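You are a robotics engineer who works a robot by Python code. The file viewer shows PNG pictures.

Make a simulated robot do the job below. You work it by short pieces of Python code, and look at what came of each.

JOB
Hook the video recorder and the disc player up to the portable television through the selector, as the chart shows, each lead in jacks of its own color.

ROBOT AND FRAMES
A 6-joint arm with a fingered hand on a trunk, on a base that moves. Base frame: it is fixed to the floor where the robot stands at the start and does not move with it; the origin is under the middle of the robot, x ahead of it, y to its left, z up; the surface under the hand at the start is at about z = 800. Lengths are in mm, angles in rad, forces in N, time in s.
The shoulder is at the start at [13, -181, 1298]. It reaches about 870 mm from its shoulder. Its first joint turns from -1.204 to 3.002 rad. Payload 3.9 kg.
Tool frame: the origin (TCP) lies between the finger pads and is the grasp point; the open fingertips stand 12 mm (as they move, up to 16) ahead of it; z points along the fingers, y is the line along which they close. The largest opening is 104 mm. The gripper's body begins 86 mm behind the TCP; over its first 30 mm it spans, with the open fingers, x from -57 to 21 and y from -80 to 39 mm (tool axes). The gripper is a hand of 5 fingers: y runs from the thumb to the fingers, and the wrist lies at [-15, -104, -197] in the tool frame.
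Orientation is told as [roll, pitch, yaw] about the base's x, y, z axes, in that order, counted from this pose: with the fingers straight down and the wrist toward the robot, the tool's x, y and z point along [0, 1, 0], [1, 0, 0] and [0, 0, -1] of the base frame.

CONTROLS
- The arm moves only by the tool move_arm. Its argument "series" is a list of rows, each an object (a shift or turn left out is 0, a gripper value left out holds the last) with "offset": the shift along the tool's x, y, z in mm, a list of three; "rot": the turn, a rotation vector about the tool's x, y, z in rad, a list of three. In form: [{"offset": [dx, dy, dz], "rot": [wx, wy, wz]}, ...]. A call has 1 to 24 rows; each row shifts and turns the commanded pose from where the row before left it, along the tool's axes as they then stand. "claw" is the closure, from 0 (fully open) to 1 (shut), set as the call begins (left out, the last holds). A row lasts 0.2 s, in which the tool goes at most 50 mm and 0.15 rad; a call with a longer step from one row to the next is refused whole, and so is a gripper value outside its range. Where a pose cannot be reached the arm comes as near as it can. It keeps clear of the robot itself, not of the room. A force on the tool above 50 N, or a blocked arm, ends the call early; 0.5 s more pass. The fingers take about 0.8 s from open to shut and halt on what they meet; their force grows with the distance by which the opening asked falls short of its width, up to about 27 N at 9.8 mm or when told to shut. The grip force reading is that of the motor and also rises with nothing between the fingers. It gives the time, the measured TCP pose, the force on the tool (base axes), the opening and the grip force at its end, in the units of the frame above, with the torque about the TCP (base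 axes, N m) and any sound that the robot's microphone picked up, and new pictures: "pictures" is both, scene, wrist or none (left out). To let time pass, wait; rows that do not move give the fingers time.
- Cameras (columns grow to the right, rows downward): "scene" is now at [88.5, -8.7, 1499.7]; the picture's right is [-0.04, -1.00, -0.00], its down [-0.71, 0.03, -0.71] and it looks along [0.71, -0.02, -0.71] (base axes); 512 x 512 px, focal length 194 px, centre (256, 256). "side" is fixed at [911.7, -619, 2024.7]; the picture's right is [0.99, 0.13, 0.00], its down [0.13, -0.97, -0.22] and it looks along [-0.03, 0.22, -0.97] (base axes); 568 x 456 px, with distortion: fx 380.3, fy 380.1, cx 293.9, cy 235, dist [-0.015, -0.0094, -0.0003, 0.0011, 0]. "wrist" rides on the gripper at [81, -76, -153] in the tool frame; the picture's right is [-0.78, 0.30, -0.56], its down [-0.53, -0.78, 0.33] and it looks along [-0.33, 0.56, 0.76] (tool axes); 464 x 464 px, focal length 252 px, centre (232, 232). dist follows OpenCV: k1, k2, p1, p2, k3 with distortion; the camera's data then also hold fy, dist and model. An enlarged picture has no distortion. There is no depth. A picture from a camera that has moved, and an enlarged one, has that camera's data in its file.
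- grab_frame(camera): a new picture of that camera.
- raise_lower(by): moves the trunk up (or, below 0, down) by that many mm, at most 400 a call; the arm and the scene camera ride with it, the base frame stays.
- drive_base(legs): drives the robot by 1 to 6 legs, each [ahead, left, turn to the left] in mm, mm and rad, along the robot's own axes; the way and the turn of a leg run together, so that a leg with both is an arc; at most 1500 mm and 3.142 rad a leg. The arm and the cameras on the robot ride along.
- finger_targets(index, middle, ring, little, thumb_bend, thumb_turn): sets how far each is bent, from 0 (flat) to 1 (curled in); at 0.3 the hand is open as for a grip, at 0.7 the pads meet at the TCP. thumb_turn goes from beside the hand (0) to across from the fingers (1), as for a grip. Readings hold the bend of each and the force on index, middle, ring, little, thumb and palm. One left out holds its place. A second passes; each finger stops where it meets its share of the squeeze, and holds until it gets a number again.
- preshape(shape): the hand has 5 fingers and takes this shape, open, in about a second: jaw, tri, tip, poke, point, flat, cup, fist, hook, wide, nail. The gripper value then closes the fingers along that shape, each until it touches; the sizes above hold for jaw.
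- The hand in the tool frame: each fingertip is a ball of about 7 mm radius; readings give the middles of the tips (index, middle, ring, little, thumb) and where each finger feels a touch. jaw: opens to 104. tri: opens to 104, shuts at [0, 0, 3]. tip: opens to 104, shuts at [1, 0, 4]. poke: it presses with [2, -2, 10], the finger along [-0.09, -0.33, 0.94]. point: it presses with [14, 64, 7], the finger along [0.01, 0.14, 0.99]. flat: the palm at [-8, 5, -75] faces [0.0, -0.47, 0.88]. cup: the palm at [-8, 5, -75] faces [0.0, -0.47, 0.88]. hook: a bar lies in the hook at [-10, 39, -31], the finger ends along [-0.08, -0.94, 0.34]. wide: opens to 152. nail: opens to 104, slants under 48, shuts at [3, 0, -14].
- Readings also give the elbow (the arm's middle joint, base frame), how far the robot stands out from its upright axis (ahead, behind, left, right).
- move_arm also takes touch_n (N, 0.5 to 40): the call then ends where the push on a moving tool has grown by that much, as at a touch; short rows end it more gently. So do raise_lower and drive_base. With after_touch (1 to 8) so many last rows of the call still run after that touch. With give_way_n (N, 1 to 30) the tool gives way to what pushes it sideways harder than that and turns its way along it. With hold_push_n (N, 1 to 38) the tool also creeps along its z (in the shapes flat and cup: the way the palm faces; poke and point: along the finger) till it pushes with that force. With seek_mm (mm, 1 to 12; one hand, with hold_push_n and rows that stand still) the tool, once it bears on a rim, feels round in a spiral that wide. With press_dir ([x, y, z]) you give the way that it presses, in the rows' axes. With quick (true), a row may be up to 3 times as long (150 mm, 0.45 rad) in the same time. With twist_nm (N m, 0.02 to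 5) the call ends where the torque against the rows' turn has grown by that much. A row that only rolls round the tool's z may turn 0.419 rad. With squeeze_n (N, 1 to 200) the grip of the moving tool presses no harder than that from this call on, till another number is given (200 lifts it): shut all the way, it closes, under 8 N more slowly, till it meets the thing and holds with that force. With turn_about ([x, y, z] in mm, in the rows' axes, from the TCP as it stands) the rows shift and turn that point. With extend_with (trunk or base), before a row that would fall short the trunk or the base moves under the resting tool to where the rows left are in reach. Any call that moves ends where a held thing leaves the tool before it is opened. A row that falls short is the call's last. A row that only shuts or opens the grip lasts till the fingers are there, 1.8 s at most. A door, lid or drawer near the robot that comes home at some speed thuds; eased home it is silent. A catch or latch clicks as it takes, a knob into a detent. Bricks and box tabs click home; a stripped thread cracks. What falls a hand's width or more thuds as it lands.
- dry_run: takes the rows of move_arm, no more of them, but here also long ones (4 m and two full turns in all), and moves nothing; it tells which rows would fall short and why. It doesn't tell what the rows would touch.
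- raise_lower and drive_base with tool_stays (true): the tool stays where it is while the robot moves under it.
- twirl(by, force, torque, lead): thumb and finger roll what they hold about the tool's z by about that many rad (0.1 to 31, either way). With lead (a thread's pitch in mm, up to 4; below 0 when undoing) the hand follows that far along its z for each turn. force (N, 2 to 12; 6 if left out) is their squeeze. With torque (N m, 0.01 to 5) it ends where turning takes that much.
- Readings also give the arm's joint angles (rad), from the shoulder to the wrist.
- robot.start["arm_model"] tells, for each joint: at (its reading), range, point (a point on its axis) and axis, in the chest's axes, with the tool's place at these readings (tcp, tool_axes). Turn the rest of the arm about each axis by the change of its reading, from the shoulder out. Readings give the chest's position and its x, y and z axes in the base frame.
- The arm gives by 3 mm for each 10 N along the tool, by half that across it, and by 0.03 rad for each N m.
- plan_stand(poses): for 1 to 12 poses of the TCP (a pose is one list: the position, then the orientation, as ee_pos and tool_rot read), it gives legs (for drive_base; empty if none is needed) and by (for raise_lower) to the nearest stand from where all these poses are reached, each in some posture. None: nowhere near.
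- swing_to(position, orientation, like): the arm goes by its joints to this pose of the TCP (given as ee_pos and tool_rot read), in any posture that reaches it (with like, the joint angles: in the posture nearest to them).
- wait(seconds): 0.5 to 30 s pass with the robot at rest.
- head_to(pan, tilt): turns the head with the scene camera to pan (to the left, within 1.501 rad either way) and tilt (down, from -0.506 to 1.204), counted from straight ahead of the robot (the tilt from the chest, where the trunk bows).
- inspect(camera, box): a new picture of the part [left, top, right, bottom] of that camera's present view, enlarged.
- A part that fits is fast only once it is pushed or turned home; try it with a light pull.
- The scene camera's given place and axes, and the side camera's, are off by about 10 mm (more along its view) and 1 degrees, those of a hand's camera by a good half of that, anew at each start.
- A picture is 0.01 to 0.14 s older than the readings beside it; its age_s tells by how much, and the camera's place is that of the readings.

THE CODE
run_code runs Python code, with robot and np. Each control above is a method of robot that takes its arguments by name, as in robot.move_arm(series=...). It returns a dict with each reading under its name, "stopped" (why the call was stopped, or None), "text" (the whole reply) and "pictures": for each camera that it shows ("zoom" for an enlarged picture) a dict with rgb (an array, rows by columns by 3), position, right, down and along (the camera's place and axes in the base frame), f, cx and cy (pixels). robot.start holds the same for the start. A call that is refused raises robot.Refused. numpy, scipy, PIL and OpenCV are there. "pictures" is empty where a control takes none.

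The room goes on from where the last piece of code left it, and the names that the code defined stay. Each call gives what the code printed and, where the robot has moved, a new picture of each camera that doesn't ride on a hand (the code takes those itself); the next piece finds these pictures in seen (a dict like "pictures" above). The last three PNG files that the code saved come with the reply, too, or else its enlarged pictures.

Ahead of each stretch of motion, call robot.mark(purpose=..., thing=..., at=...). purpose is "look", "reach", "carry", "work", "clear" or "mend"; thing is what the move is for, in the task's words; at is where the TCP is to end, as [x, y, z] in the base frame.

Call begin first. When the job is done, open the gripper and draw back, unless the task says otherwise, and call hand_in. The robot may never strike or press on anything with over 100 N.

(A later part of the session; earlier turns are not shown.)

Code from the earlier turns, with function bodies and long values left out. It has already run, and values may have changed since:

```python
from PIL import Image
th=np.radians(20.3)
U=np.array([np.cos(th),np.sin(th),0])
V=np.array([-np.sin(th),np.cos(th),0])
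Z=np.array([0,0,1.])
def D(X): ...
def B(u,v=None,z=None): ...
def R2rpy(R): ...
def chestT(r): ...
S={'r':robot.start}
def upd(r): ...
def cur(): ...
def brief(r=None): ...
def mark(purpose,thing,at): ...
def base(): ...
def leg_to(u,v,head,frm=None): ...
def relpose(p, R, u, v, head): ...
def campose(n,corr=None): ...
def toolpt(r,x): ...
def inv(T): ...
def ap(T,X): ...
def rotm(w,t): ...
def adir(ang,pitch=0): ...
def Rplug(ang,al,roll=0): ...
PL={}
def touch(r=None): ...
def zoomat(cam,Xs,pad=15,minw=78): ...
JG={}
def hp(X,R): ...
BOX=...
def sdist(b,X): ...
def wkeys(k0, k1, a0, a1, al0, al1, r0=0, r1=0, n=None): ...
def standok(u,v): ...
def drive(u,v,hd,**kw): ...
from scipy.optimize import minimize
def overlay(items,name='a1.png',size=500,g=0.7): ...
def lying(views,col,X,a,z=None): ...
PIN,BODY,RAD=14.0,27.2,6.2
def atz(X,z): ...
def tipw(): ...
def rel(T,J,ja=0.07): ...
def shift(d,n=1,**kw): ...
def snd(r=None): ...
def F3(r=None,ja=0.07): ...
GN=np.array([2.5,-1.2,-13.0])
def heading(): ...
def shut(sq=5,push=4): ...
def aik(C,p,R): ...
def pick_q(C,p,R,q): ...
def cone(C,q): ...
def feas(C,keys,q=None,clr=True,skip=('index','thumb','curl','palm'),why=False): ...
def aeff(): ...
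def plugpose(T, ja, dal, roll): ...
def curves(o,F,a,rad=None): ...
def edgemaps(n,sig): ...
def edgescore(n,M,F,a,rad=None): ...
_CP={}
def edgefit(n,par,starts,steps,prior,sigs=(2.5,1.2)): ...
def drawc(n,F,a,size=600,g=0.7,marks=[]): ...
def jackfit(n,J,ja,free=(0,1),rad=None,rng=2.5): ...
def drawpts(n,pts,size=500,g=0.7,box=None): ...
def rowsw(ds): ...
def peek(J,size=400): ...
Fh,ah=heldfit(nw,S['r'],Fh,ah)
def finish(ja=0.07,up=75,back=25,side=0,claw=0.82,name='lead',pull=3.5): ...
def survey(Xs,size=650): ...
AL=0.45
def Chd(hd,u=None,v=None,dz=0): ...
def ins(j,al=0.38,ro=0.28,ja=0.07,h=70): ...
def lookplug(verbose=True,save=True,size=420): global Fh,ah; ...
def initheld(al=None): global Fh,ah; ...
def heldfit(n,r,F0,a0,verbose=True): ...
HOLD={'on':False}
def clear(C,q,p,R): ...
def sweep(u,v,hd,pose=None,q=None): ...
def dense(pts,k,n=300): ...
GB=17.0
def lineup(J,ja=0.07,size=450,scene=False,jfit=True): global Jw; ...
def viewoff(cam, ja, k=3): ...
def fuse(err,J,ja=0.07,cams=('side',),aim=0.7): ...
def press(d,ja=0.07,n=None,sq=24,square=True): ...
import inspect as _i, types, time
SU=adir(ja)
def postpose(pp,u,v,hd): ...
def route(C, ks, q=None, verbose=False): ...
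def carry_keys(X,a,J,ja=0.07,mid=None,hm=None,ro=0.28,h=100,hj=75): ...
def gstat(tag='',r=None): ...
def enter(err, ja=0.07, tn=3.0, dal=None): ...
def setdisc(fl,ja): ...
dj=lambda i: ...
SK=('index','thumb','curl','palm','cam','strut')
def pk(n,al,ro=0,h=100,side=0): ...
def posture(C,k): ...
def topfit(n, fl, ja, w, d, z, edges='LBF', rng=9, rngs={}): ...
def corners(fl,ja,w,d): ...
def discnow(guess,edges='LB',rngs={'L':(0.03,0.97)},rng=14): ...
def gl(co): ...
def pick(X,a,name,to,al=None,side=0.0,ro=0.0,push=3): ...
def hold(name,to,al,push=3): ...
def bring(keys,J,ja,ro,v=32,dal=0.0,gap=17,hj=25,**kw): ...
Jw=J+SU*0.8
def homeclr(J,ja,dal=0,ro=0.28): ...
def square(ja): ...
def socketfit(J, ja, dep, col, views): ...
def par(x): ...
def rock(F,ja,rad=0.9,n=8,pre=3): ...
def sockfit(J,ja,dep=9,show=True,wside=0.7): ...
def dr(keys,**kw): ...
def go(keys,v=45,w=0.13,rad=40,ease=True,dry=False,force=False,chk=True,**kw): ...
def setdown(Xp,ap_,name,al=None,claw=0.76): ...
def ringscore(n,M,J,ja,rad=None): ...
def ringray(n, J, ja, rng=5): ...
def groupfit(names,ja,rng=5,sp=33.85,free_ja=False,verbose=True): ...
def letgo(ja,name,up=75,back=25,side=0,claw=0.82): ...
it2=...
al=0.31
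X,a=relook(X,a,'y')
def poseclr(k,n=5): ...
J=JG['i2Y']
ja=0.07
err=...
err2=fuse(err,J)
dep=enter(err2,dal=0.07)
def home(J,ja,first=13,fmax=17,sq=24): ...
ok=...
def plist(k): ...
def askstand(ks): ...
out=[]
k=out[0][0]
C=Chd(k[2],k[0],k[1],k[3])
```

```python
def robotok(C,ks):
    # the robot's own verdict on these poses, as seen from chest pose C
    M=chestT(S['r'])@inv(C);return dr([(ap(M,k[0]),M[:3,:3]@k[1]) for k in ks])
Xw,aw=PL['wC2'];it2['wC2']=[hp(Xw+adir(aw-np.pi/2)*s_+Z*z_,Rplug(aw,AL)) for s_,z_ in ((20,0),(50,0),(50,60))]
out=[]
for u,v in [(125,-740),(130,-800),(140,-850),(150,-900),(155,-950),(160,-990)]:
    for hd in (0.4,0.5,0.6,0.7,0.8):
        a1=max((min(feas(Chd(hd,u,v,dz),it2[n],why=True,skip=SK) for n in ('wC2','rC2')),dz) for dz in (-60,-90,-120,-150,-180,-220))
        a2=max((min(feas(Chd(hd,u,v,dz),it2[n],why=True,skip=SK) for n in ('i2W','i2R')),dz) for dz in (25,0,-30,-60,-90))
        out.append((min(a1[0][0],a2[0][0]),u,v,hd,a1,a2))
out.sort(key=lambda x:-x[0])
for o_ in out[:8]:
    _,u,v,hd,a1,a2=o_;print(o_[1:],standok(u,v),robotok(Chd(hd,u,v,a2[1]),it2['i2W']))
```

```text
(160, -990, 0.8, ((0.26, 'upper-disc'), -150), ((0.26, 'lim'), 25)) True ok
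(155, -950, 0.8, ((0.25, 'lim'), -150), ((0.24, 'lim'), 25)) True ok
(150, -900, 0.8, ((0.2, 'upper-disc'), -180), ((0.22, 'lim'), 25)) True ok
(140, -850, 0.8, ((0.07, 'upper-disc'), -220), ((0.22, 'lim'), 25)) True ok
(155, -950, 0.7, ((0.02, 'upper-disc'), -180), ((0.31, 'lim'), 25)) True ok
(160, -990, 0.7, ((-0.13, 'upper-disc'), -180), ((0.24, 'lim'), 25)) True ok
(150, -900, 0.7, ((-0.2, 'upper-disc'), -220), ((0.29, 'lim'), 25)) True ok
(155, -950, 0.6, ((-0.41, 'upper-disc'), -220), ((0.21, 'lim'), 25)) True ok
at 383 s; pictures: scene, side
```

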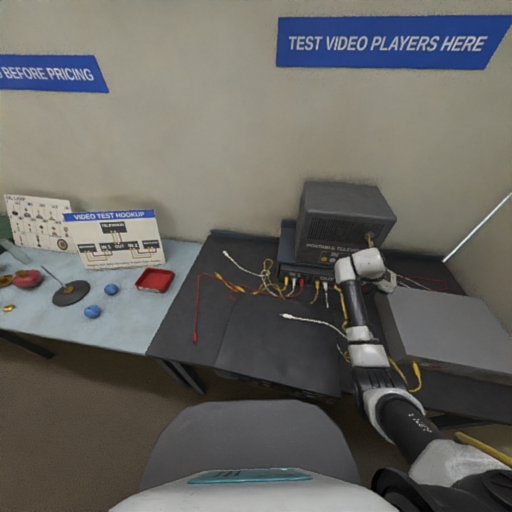

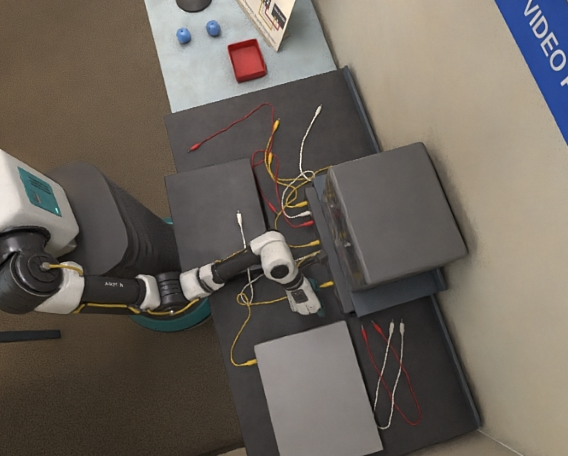

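```python
it2['wC2']=[hp(Xw,Rplug(1.75,AL)),hp(Xw+U*4,Rplug(aw+0.1,AL)),hp(Xw+Z*110,Rplug(aw+0.1,AL))]
out=[]
for u,v in [(150,-880),(160,-910),(165,-940),(168,-970),(170,-1000)]:
    for hd in (0.55,0.62,0.7,0.78):
        a1=max((min(feas(Chd(hd,u,v,dz),it2[n],why=True,skip=SK) for n in ('wC2','rC2')),dz) for dz in (-40,-60,-80,-100,-120))
        a2=max((min(feas(Chd(hd,u,v,dz),it2[n],why=True,skip=SK) for n in ('i2W','i2R')),dz) for dz in (25,0,-30,-60))
        a3=max((min(feas(Chd(hd,u,v,dz),it2[n],why=True,skip=SK) for n in ('i2W','i2R','wC2','rC2')),dz) for dz in (-20,-40,-60,-80))
        out.append((a3[0][0],u,v,hd,a1,a2,a3))
out.sort(key=lambda x:-x[0])
for o_ in out[:8]:
    _,u,v,hd,a1,a2,a3=o_;print(o_[1:],standok(u,v),robotok(Chd(hd,u,v,a3[1]),it2['i2W']))
```

```text
(168, -970, 0.78, ((0.39, 'fore-disc'), -120), ((0.25, 'lim'), 25), ((0.01, 'lim'), -80)) True ok
(150, -880, 0.55, ((-1, 'start'), -40), ((0.28, 'lim'), 25), ((-1, 'start'), -20)) True ok
(150, -880, 0.62, ((-1, 'start'), -40), ((0.33, 'lim'), 25), ((-1, 'start'), -20)) True ok
(150, -880, 0.7, ((-1, 'start'), -40), ((0.28, 'lim'), 25), ((-1, 'start'), -20)) True ok
(150, -880, 0.78, ((-1, 'start'), -40), ((0.23, 'lim'), 25), ((-1, 'start'), -20)) True ok
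(160, -910, 0.55, ((-1, 'start'), -40), ((0.22, 'lim'), 25), ((-1, 'start'), -20)) True ok
(160, -910, 0.62, ((-1, 'start'), -40), ((0.28, 'lim'), 25), ((-1, 'start'), -20)) True ok
(160, -910, 0.7, ((-1, 'start'), -60), ((0.28, 'lim'), 25), ((-1, 'start'), -20)) True ok
at 383 s; pictures: scene, side
```

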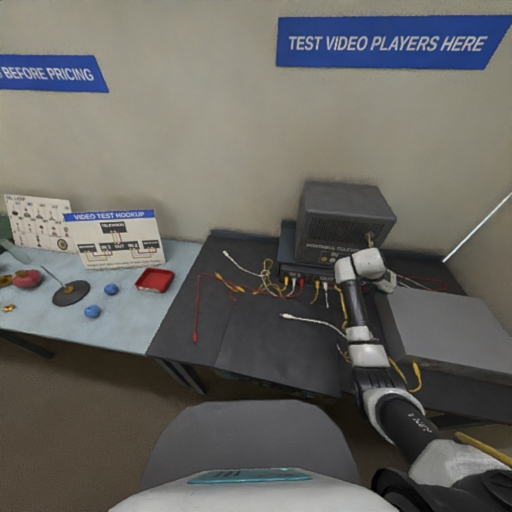

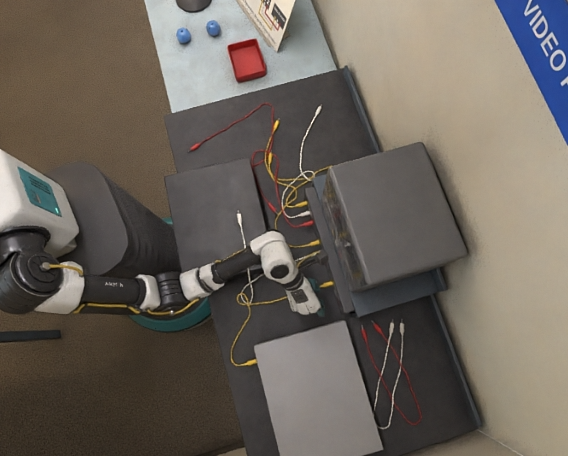

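```python
st=(162,-972,0.79);DZ=-130
def basepath(u,v,hd,frm=None):
    b,h=frm or base();l=leg_to(u,v,hd,frm);o=[]
    for t in np.linspace(0,1,25):
        dh=l[2]*t;k=1 if abs(dh)<1e-4 else np.sin(dh/2)/(dh/2);o.append(b+rotm(Z,h+dh/2)@np.array([l[0],l[1],0])*t*k)
    o=np.array(o);return int(sdist(BOX['rec'],o+Z*850).min()),int(sdist(BOX['desk'],o+Z*790).min())
print('base clearance',basepath(*st))
hv=hp(Xw+Z*(75-DZ)-V*10,Rplug(1.72,AL));pre=relpose(*hv,*st);print(D(pre[0]).round())
p,R=cur();h0=heading();hpre=1.72-(st[2]-(base()[1]-th))
keys=wkeys(cur(),pre,h0,hpre,0.4,AL,0.05,0);keys=[(k[0]+Z*25*np.sin(np.pi*(i+1)/len(keys)),k[1]) for i,k in enumerate(keys)]
o=go(keys,dry=True);print(sweep(*st,pre,o[1][-1]))
C=Chd(st[2],st[0],st[1],DZ);print(route(C,[hp(Xw+Z*75-V*10,Rplug(1.72,AL))]+it2['wC2'],verbose=True))
```

```text
base clearance (235, 248)
[ 798. -979.  998.]
  robot: ok
n 10 err 0 margin 0.46 maxdq 0.24 end [ 0.55  0.84  0.    1.08  0.91 -1.02  0.38] | clear []
  min cone 0.3
(85, ('palm', 'wallB'), np.float64(1.0))
n 8 err 0 margin 0.54 maxdq 0.21 end [ 0.49  0.8   0.    1.29  0.56 -1.1   0.91] | clear [('curl-desk', 2, 2), ('thumb-desk', 5, 2), ('index-desk', 5, 2), ('palm-desk', 23, 3)]
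(0, np.float64(0.54), np.float64(0.24), ('upper', 'disc'), 35)
at 383 s; pictures: scene, side
```

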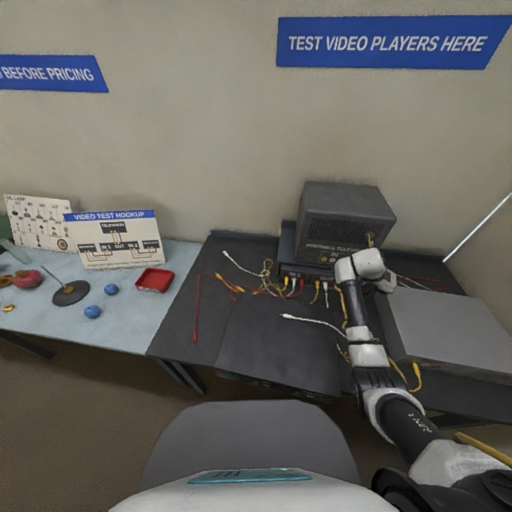

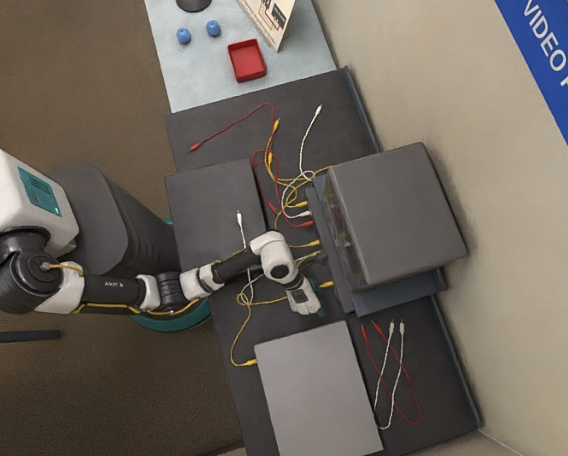

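```python
mark('reach','white lead',Xw)
go(keys,claw=0.76);drive(*st);brief()
nd=zoomat('side',[B(150,-700,900),B(520,-1100,806),B(150,-1200,900)],pad=10);overlay([(nd,[],[])],size=500)
```

```text
base [ 154. -958.] 0.777 None
t 389.3 stop None D [ 960.4 -999.7 1000.5] rpy [0.444, -0.001, 0.492] F [-1.3 -0.5 -0.3] M [-0.01, 0.02, 0.02] gap 24.7 ff [0.0, 0.0, 0.1, 0.0, 0.1, 0.1] q [0.52, 0.846, 0.0, 1.143, 0.89, -1.03, 0.435]
at 389 s; pictures: scene, side, a1.png
```

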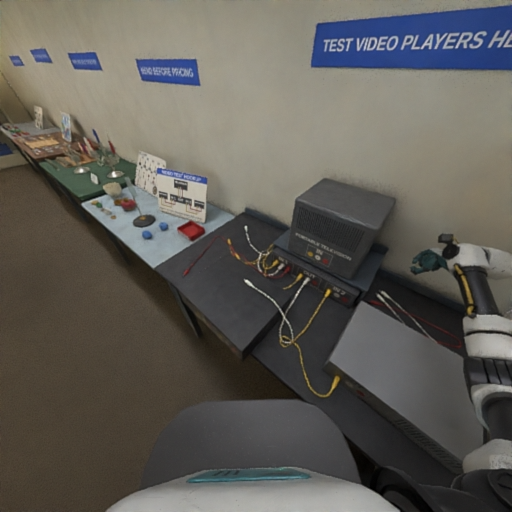

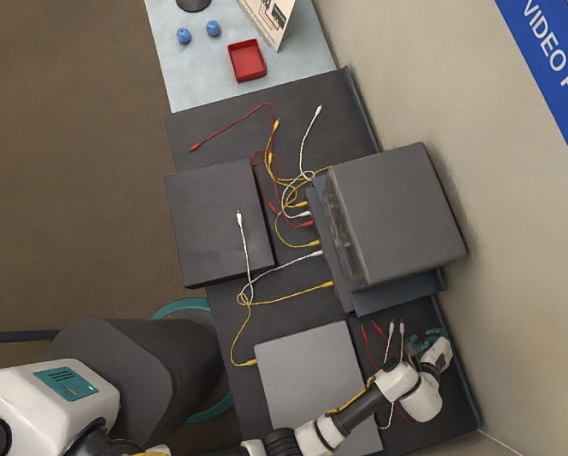

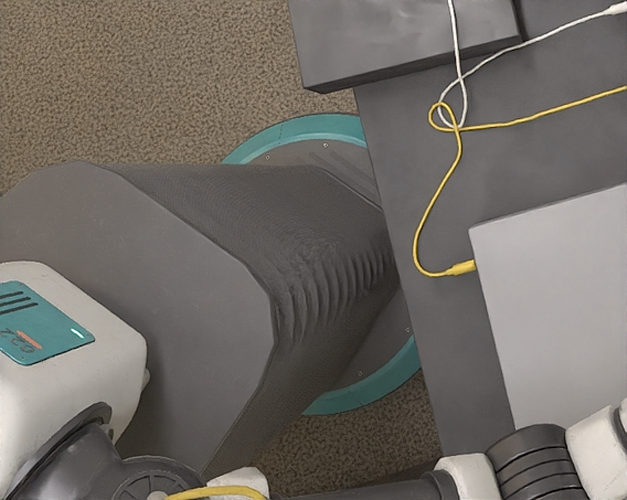

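```python
r=upd(robot.raise_lower(by=-120));brief()
ag=1.74;Xg=Xw-adir(aw)*2
go([hp(Xg+Z*38,Rplug(ag,AL))],v=25,dry=True);go([hp(Xg+Z*38,Rplug(ag,AL))],v=25)
nw=zoomat('wrist',[Xw,PL['wC1'][0],Xw+adir(aw)*30,Xw-adir(aw)*30],pad=35);o_=[]
for n in ('wC1','wC2'):
    X1,a1,s=lying([nw],'w',*PL[n]);print(n,D(X1).round(1),np.degrees(a1).round(1),round(s),rel(X1,PL[n][0],a1).round(1));o_.append((X1+GB*adir(a1),adir(a1)));PL[n+'w']=(X1,a1)
overlay([(nw,o_,[])],size=520);print(upd(robot.wait(seconds=0.5))['fingertips'] if False else S['r']['fingertips'])
```

```text
t 391.4 stop None D [ 959.4 -998.8  881.1] rpy [0.444, -0.003, 0.49] F [-0.1 -0.3 -0.6] M [0.0, 0.0, 0.05] gap 24.7 ff [0.0, 0.0, 0.1, 0.1, 0.0, 0.0] q [0.48, 0.915, 0.0, 1.241, 0.948, -1.012, 0.499]
  robot: ok
n 4 err 0 margin 0.62 maxdq 0.09 end [ 0.61  0.81  0.    0.97  0.96 -0.95  0.25] | clear []
  min cone 0.26
wC1 [ 938.2 -989.6  806.2] 62.6 436 [-0.2 -1.6  0. ]
wC2 [ 971.  -995.7  806.2] 75.6 265 [-0.2 -1.5  0. ]
[[1.8, 20.0, -12.8], [-9.4, -4.0, -46.3], [-25.3, -7.5, -56.4], [-36.7, -8.5, -62.3], [2.7, -19.8, -15.0]]
at 393 s; pictures: scene, side, a1.png
```

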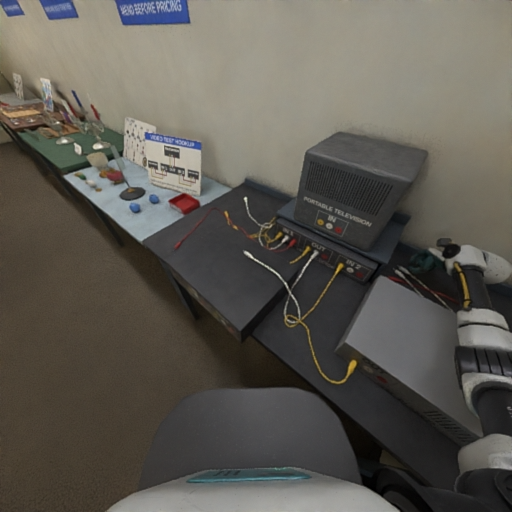

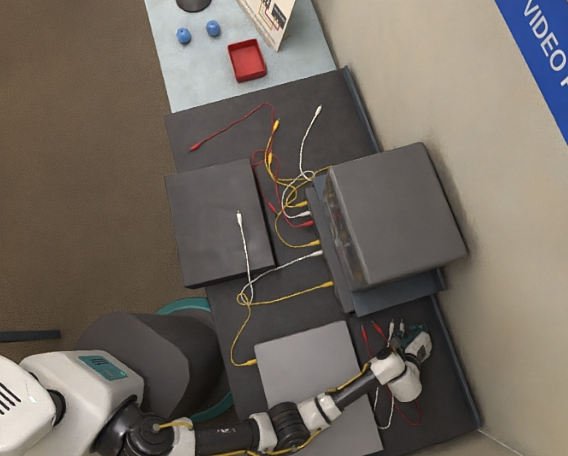

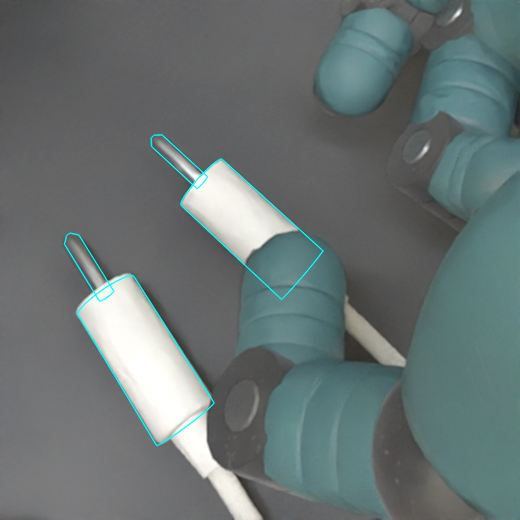

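```python
Xw,aw=PL['wC2w'];ag=1.78;Rg=Rplug(ag,AL);Xg=Xw-adir(aw)*1.5+adir(ag-np.pi/2)*1.0
go([hp(atz(Xg,828),Rg),hp(atz(Xg,810),Rg)],v=12,rad=5,force=True)
r=upd(robot.move_arm(series=[{}]*3,hold_push_n=3,press_dir=[float(x) for x in cur()[1].T@(-Z)]));g=toolpt(r,GN);print('down G',D(g).round(1),rel(g,Xg,ag).round(1),r['force'],touch())
n1=zoomat('wrist',[Xw,PL['wC1'][0],Xw+adir(aw)*30,Xw-adir(aw)*30],pad=35);ims=[drawpts(n1,[],420)]
if g[2]<809:
    shut(6,3);n2=zoomat('wrist',[Xw,PL['wC1'][0],Xw+adir(aw)*30,Xw-adir(aw)*30],pad=35);ims.append(drawpts(n2,[],420))
Image.fromarray(np.hstack(ims)).save('a1.png')
```

```text
down G [ 971.5 -996.9  811.2] [0.1 0.  5. ] [0.3, -0.6, 2.5] ['touch: [-, -, -, -, [-0.1, -43.4, -12.3]]']
at 395 s; pictures: scene, side, a1.png
```

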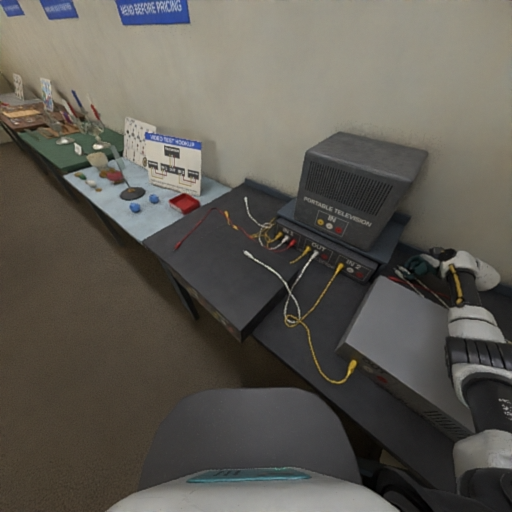

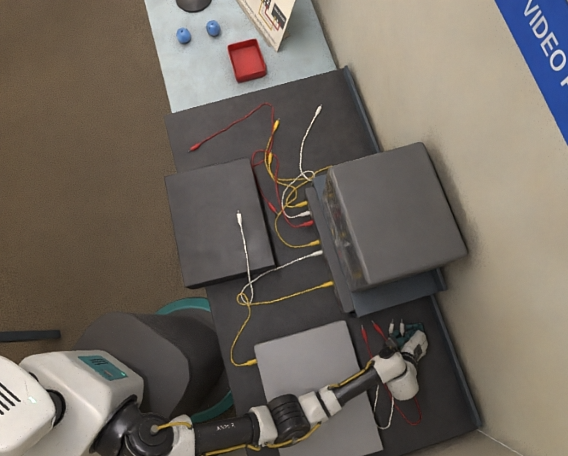

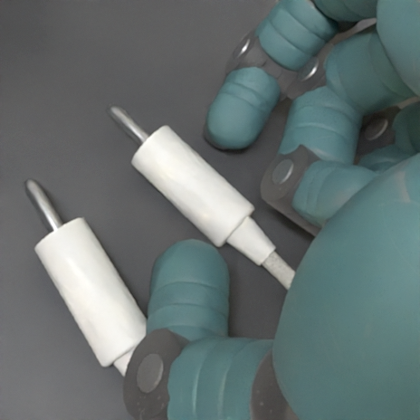

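```python
ot=adir(ag-np.pi/2)
r=upd(robot.move_arm(series=rowsw([Z*1.2+ot*2,ot*3.5,ot*3.5,ot*3-Z*2,-Z*2.5])));print(D(toolpt(r,GN)).round(1),r['force'],touch())
r=upd(robot.move_arm(series=[{}]*2,hold_push_n=3,press_dir=[float(x) for x in cur()[1].T@(-Z)]));g=toolpt(r,GN);print('down G',D(g).round(1),r['force'],touch())
n1=zoomat('wrist',[Xw,PL['wC1'][0],Xw+adir(aw)*30,Xw-adir(aw)*30],pad=35)
X1,a1,s=lying([n1],'w',Xw+ot*6,aw+0.2);print(D(X1).round(1),np.degrees(a1),rel(X1,g,ag).round(1),s)
overlay([(n1,[(X1+GB*adir(a1),adir(a1))],[])],size=420)
```

```text
[ 982.9 -993.8  807.2] [-0.6, -1.5, 2.1] ['touch: [-, -, -, -, [-1.6, -22.3, -8.0]]']
down G [ 982.8 -993.6  806.8] [0.8, -0.9, 2.6] ['touch: [-, -, -, -, [-1.3, -22.0, -7.9]]']
[ 979.6 -998.6  806.2] 69.85236074024156 [-4.2  4.2 -0.6] 383.9355254511013
at 398 s; pictures: scene, side, a1.png
```

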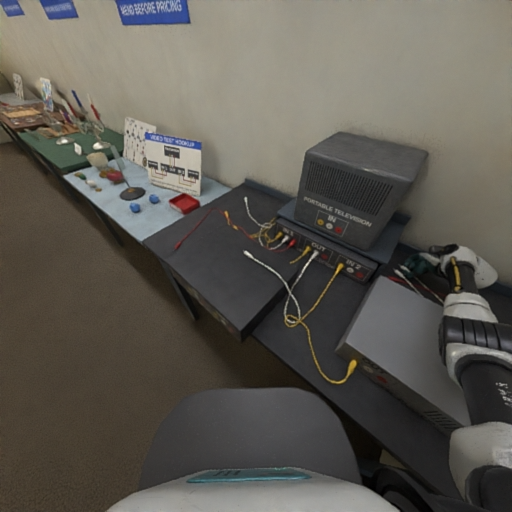

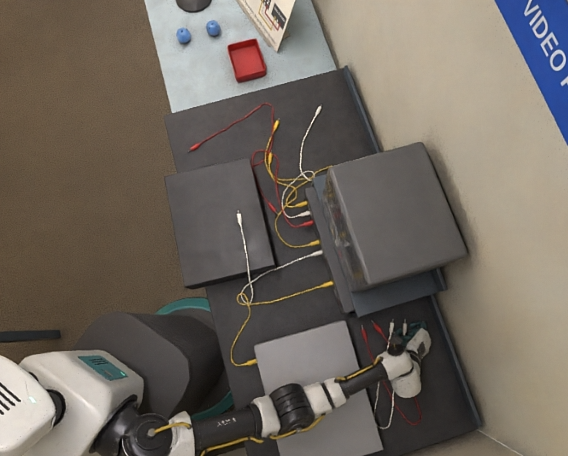

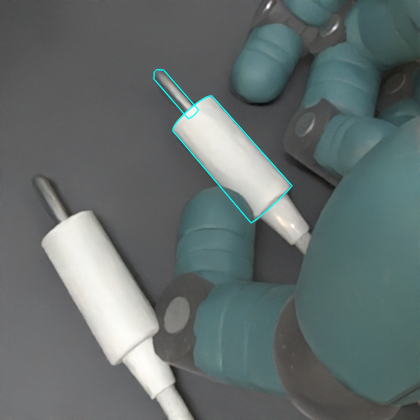

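```python
o2=adir(a1-np.pi/2);ag2=a1+0.06;Ge=atz(X1+o2*16.5-adir(a1)*0.5,807.3)
ks_=[hp(g+(Ge-g)*t_+ot*3*np.sin(np.pi*t_),Rplug(ag+(ag2-ag)*t_**1.3,AL)) for t_ in (0.25,0.5,0.75,1)]
r=go(ks_,v=6,w=0.1,rad=3,force=True);g=toolpt(r,GN);print(D(g).round(1),r['force'],touch())
n1=zoomat('wrist',[g,PL['wC1'][0],g+adir(aw)*30,g-adir(aw)*30],pad=35)
X2,a2,s=lying([n1],'w',X1+o2*13,a1);print(D(X2).round(1),np.degrees(a2),rel(X2,g,ag2).round(1),s)
overlay([(n1,[(X2+GB*adir(a2),adir(a2))],[])],size=420)
```

```text
[  993.2 -1003.8   807.3] [-1.5, 0.1, 1.5] ['touch: [-, -, -, -, [-1.7, -20.6, -7.5]]']
[  988.  -1002.9   806.2] 63.17322043313523 [-0.7  5.3 -1.1] 390.8857659287988
at 400 s; pictures: scene, side, a1.png
```

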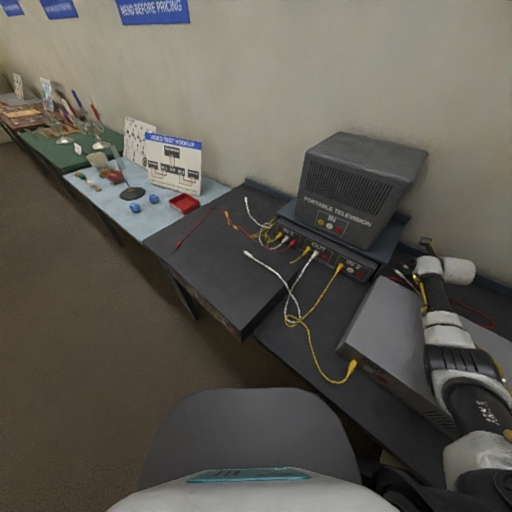

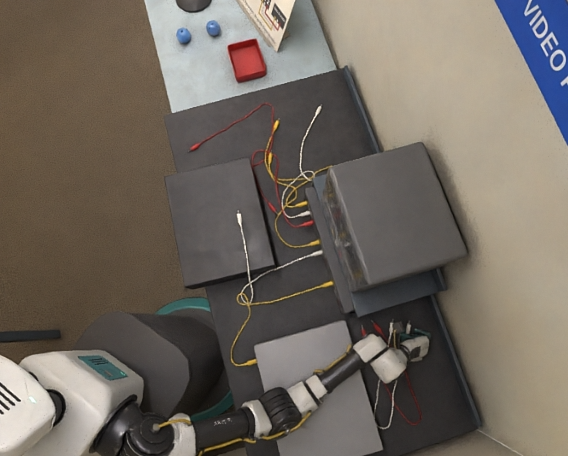

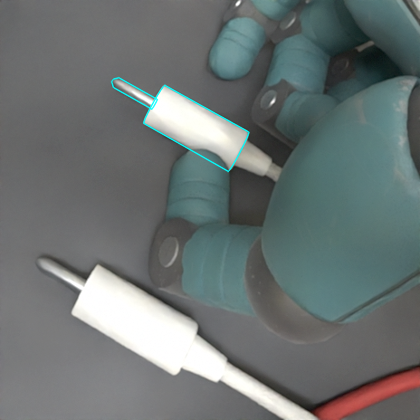

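```python
J=JG['i2W'];ro=0.27
r=go([hp(atz(X2+adir(a2-np.pi/2)*2.0,807.3),Rplug(a2+0.02,AL))],v=5,w=0.09,force=True);print(rel(toolpt(r,GN),X2,a2).round(1),touch())
ok=hold('white lead',plugpose(J-SU*17,ja,0,ro)[0],AL)
p,R=cur();k0=(p+Z*25,R);C2=Chd(base()[1]-th,dz=135);k0u=(k0[0]+Z*135,R)
m_=hp(B(800,-1020,985),Rplug(0.8,AL,0.05));m2=hp(B(690,-925,960),Rplug(0.3,AL,0.2));tg=plugpose(J-SU*24+Z*62,ja,0,ro)
ck=[k0u,m_,m2,tg,plugpose(J-SU*17,ja,0,ro)];print(route(C2,ck,verbose=True),robotok(C2,ck))
```

```text
[-0.7 -2.4  0.8] ['touch: [-, -, -, -, [-2.1, -22.5, -8.1]]']
shut G [  990.4 -1005.2   807.6] gap 7.1 [7.8, 0.0, 0.0, 0.0, 6.4, 0.1] ['touch: [[1.6, 5.6, -12.5], -, -, -, [1.9, -8.5, -14.6]]'] [1.0, 0.9, 3.5]
lifted [9.1, 0.0, 0.0, 0.1, 8.8, 0.0] ['touch: [[5.1, 4.7, -11.5], -, -, -, [3.4, -8.5, -12.7]]']
held [24.4]: ahead 19.9 off [-1.2  0.6  2.9] al 23.5 yaw -4.7
n 13 err 0 margin 0.19 maxdq 0.24 end [ 0.39 -0.01  0.    1.25 -0.53 -1.58  2.46] | clear [('plug-sel', 15, 12), ('palm-disc', 24, 12)]
(0, np.float64(0.19), np.float64(0.34), ('upper', 'wallR'), 41) ok
at 404 s; pictures: scene, side, a1.png
```

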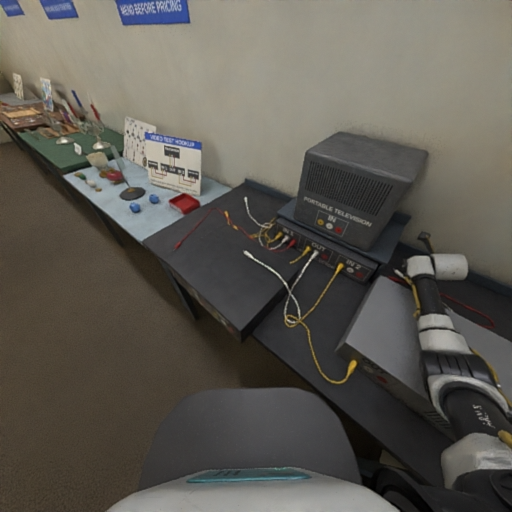

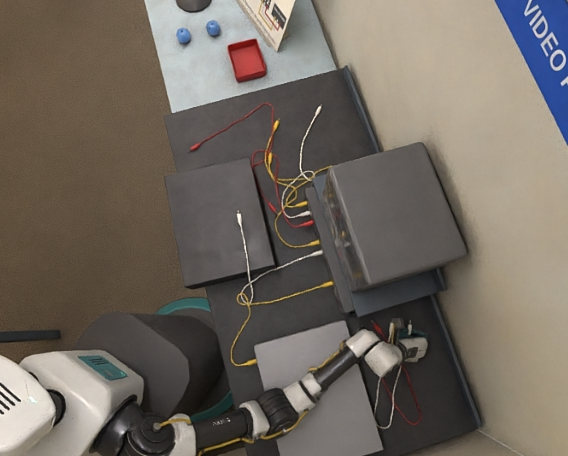

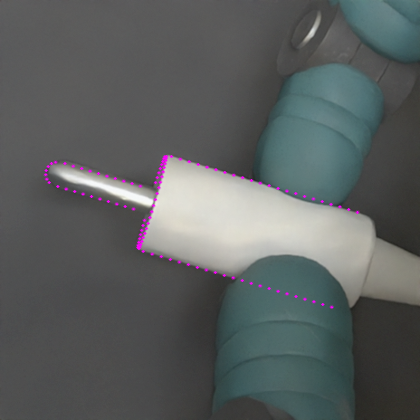

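```python
r=shift(Z*10,2,squeeze_n=34,claw=1.0);gstat()
r=upd(robot.raise_lower(by=135));gstat();print(r['stopped'],r['force'],D(cur()[0]).round())
if r['finger forces'][0]>4:
    r=go([m_,m2,tg],v=30,w=0.12,rad=40);gstat();print(r['force'],snd());lookplug(save=False)
    nd=zoomat('side',[B(640,-800,806),B(640,-1300,806),B(1020,-900,806),B(1020,-1300,806)],pad=8);overlay([(nd,[],[])],size=700)
```

```text
t 404.6 gap 6.0 ff 9.5 9.6 mot 12.1 tips [  3.7   8.9 -13.9] [  2.9 -12.6 -15.2] ['touch: [[2.7, 4.0, -12.2], -, -, -, [2.2, -7.2, -13.9]]'] 0.75 0.5
 t 406.8 gap 6.0 ff 9.5 9.5 mot 12.6 tips [  3.7   8.9 -13.9] [  2.9 -12.6 -15.2] ['touch: [[3.1, 3.6, -11.3], -, -, -, [1.7, -7.4, -14.0]]'] 0.75 0.5
None [-0.3, 0.2, 0.0] [  993. -1002.   950.]
 t 410.5 gap 4.2 ff 12.1 12.1 mot 12.5 tips [  6.1   7.7 -13. ] [  2.9 -12.6 -15.2] ['touch: [[6.2, 3.7, -10.6], -, -, -, [6.1, -7.6, -10.9]]'] 0.75 0.5
[0.0, -0.4, -0.1] []
held [26.4]: ahead 19.2 off [-0.9 -2.5  3.5] al 11.2 yaw -4.2
at 411 s; pictures: scene, side, a1.png
```

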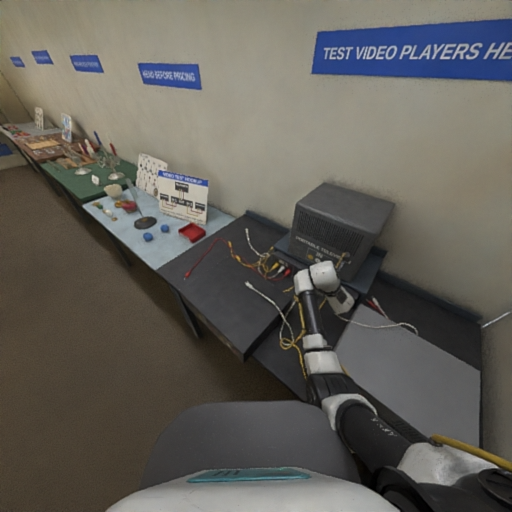

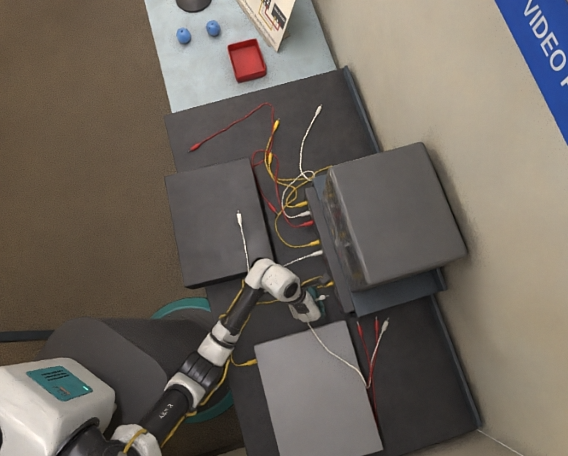

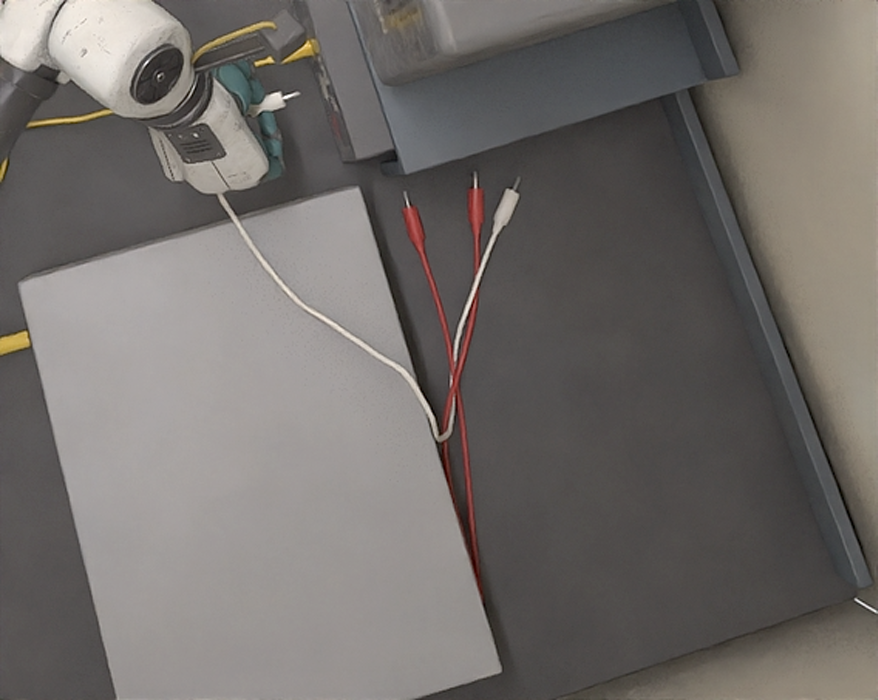

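```python
def plugpose(T,ja,dal,roll):
    # tip at T; plug heading ja, pitched up by dal; hand rolled about the plug; the plug's yaw in the pinch is taken out
    R=Rplug(ja,aeff()+dal,roll);ax=rel(R@ah,0,ja);R=rotm(Z,-np.arctan2(ax[1],ax[0]))@R;return np.array(T,float)-R@(Fh+PIN*ah),R
k=plugpose(J-SU*18,ja,0.15,ro);keys=[(k[0]+Z*25-SU*2,k[1]),k];go(keys,dry=True)
r=go(keys,v=22,rad=10);gstat();err=lineup(J,scene=True,size=380);print([homeclr(J,ja,d_,ro) for d_ in (0.15,0.2)])
```

```text
robot: ok
n 2 err 0 margin 0.33 maxdq 0.15 end [ 0.42  0.01  0.    1.1  -0.47 -1.58  2.47] | clear [('plug-sel', 16, 1), ('palm-disc', 24, 1)]
  min cone 0.48
 t 412.0 gap 4.0 ff 12.5 12.2 mot 11.6 tips [  4.2   8.  -12.7] [  2.9 -12.6 -15.2] ['touch: [[3.6, 4.1, -10.9], -, -, -, [3.3, -8.3, -11.3]]'] 0.75 0.5
held [24.2]: ahead 18.2 off [-0.9 -3.4  3.2] al 19.7 yaw 3.6
jack by wrist [0.8 2.  0. ] tip rel [-16.2  -0.8  -4.1] axis [ 1.   -0.09 -0.02] [12.5, 0.0, 0.0, 0.0, 12.2, 0.0] ['touch: [[3.6, 4.1, -10.9], -, -, -, [3.3, -8.3, -11.3]]']
[(np.float64(0.44), [('index-sel', 6), ('thumb-sel', 11), ('curl-sel', 20)]), (np.float64(0.43), [('index-sel', 6), ('thumb-sel', 12), ('curl-sel', 20)])]
at 412 s; pictures: scene, side, a1.png
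```

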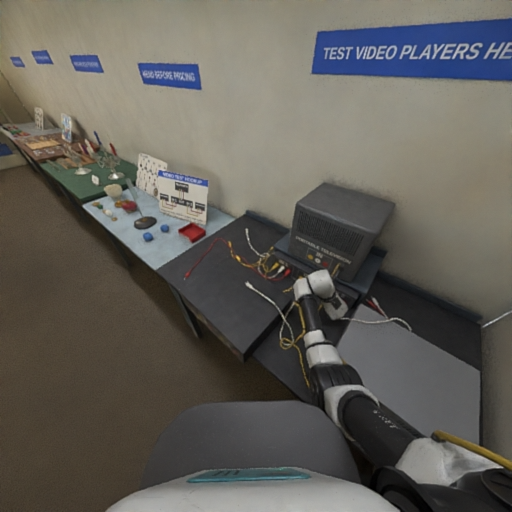

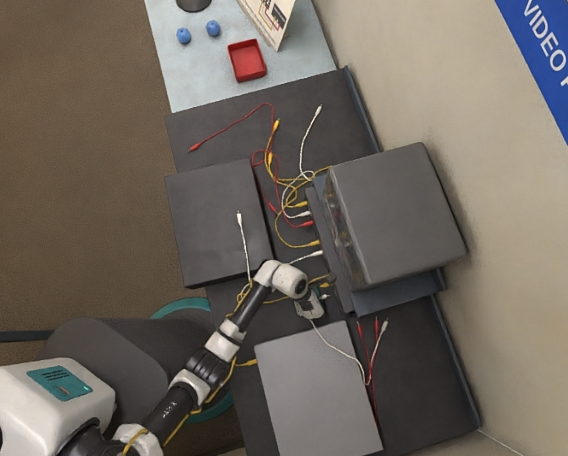

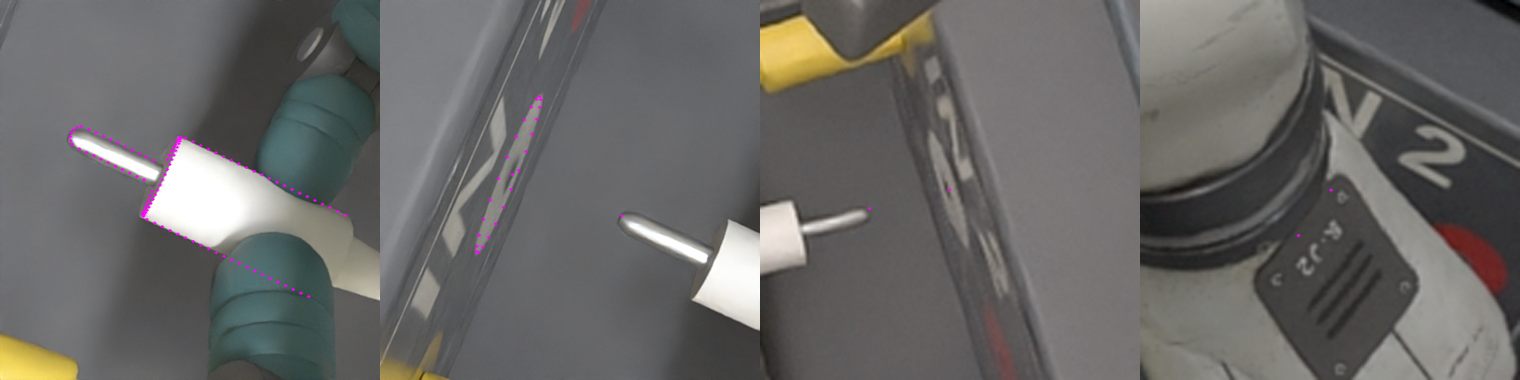

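```python
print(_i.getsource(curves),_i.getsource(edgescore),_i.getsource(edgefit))
nw=zoomat('wrist',[toolpt(S['r'],Fh)],pad=3,minw=70);p,R=cur();_CP[nw]=campose(nw)
def fit_at(n,al_,F0,a0):
    # best fit with the tilt fixed and the axis kept at its usual depth in the pinch
    M=edgemaps(n,1.2);G3=GN+[0,0,3.6];h0=(F0-GN)@a0
    def loc(x):
        a_=np.array([np.cos(al_)*np.cos(x[2]/30),np.sin(x[2]/30),np.sin(al_)*np.cos(x[2]/30)]);return G3+[0,x[1],0]+a_*(h0-1.2+x[0]),a_
    f_=lambda x:-edgescore(n,M,p+R@loc(x)[0],R@loc(x)[1])
    b=min((np.array([i,j,k_]) for i in np.arange(-3,3.1,0.75) for j in np.arange(-4,3.1,0.6) for k_ in np.arange(-3,3.1,1)),key=f_)
    s=minimize(f_,b,method='Nelder-Mead',options=dict(initial_simplex=np.vstack([b,b+np.eye(3)*0.3])));return loc(s.x),-s.fun
ims=[drawpts(nw,[],500)]
for al_ in (11,14,17,20):
    (F_,a_),sc=fit_at(nw,np.radians(al_),Fh,ah);print(al_,round(sc,1),'yaw',np.degrees(a_[1]).round(1),'tip',rel(p+R@(F_+PIN*a_),J).round(1))
    if al_ in (11,14): ims.append(drawc(nw,p+R@F_,R@a_,500))
Image.fromarray(np.hstack(ims)).save('a1.png')
```

```text
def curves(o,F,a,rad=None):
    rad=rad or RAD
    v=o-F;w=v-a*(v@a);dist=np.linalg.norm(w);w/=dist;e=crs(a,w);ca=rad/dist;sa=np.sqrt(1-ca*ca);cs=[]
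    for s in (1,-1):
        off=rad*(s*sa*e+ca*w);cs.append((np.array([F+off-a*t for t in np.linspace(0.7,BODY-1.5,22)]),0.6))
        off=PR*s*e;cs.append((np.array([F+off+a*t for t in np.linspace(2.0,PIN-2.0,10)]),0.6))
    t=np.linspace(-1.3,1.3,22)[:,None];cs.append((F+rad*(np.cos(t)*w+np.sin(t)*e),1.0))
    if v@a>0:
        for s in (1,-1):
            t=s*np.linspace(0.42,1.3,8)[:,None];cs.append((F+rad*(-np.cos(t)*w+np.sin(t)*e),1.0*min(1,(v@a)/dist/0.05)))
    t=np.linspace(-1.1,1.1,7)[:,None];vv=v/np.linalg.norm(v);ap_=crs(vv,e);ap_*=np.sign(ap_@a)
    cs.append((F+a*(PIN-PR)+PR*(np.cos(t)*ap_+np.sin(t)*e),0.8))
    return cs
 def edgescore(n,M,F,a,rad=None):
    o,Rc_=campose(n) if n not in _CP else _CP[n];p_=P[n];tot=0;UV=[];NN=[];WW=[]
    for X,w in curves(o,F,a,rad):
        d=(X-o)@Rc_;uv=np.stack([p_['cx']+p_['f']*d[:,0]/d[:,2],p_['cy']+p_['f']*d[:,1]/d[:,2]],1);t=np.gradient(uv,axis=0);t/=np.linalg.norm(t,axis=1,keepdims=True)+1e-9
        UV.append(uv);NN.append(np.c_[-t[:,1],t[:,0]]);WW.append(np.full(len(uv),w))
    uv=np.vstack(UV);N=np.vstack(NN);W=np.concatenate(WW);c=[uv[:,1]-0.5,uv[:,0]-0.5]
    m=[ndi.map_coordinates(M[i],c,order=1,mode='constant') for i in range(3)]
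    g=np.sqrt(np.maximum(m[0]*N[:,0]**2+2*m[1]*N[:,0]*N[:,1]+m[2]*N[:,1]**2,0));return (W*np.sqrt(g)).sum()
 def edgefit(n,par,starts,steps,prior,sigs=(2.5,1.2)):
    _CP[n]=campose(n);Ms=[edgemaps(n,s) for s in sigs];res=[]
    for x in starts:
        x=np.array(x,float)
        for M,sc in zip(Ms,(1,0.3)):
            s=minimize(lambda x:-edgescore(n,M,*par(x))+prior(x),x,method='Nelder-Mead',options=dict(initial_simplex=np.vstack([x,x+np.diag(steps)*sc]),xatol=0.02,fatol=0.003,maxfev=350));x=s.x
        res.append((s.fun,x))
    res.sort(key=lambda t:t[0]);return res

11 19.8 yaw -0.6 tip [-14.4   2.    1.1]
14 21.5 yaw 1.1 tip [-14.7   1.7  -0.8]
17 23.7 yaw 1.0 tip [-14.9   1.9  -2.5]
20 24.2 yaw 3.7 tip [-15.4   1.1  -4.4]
at 412 s; pictures: a1.png
```

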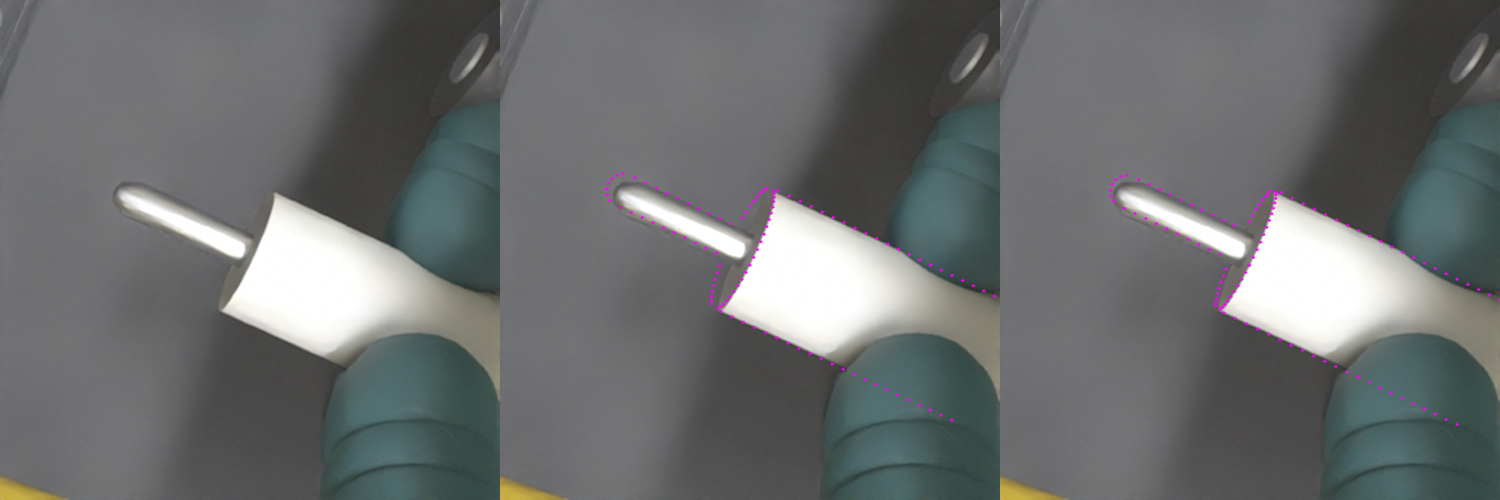

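```python
(Fh,ah),sc=fit_at(nw,np.radians(16),Fh,ah);err=rel(tipw(),Jw,ja);print(err.round(1),rel(cur()[1]@ah,0).round(2))
err2=fuse(err,J);mark('work','white lead',cur()[0]+SU*30)
dep=enter(err2,dal=0.09);peek(J);print('tip rel',rel(tipw(),J).round(1),rel(cur()[1]@ah,0).round(2))
```

```text
[-15.7  -0.5  -2. ] [ 1.   -0.08  0.05]
side normal [-1.   -0.05] shifts [1.9 1.6 1.7] along -0.9 score 24.6
fused [-15.7  -0.4  -2.5]
enter: stopped True moved [20.   0.9  2. ] depth 4.3 F [ 0.7 -1.4  0.1] [16.5, 0.0, 0.0, 0.0, 15.6, 0.0] []
tip rel [ 5.1  2.4 -0. ] [1.   0.   0.09]
at 414 s; pictures: scene, side, a1.png
```

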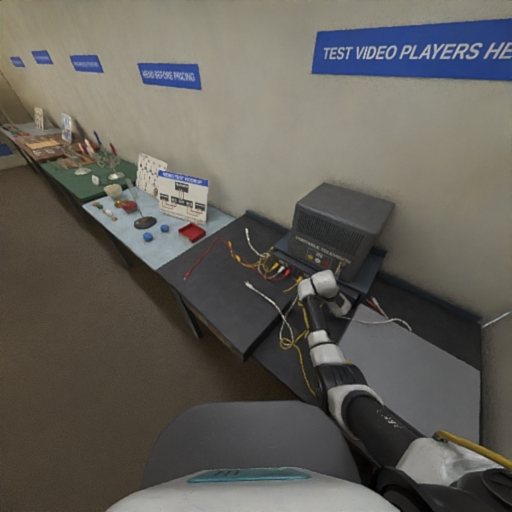

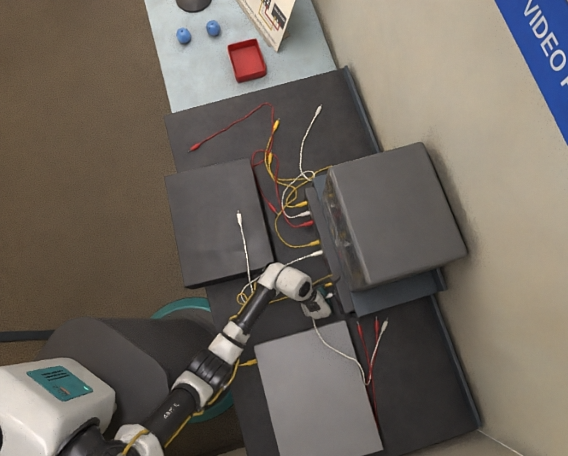

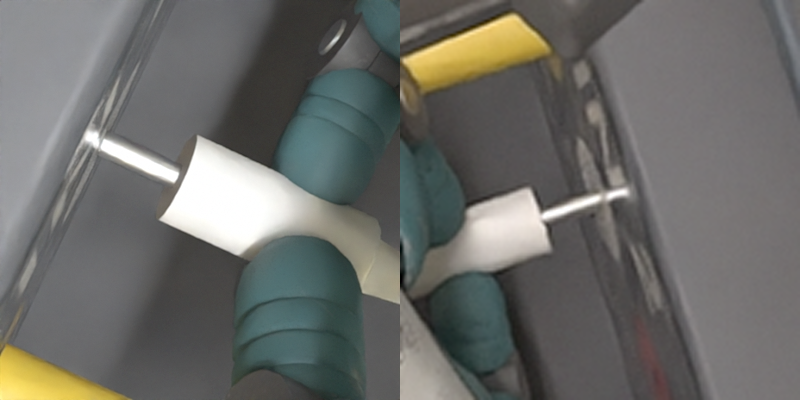

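```python
ok=home(J,ja,first=14,sq=27)
```

```text
square [0.  0.  2.7] [-2.8 -3.  -1.5]
press: moved [8.5 0.9 3.2] F [-8.6 -2.9 -0.9] [27.6, 0.0, 0.0, 0.0, 25.6, 0.1] [] None
press: moved [4.5 0.4 0.4] F [-8.8 -3.   0.4] [27.9, 0.0, 0.0, 0.0, 26.1, 0.0] ['heard: snap'] None
G rel [-14.6  -0.4   3.1] snap True
at 418 s; pictures: scene, side, a1.png
```

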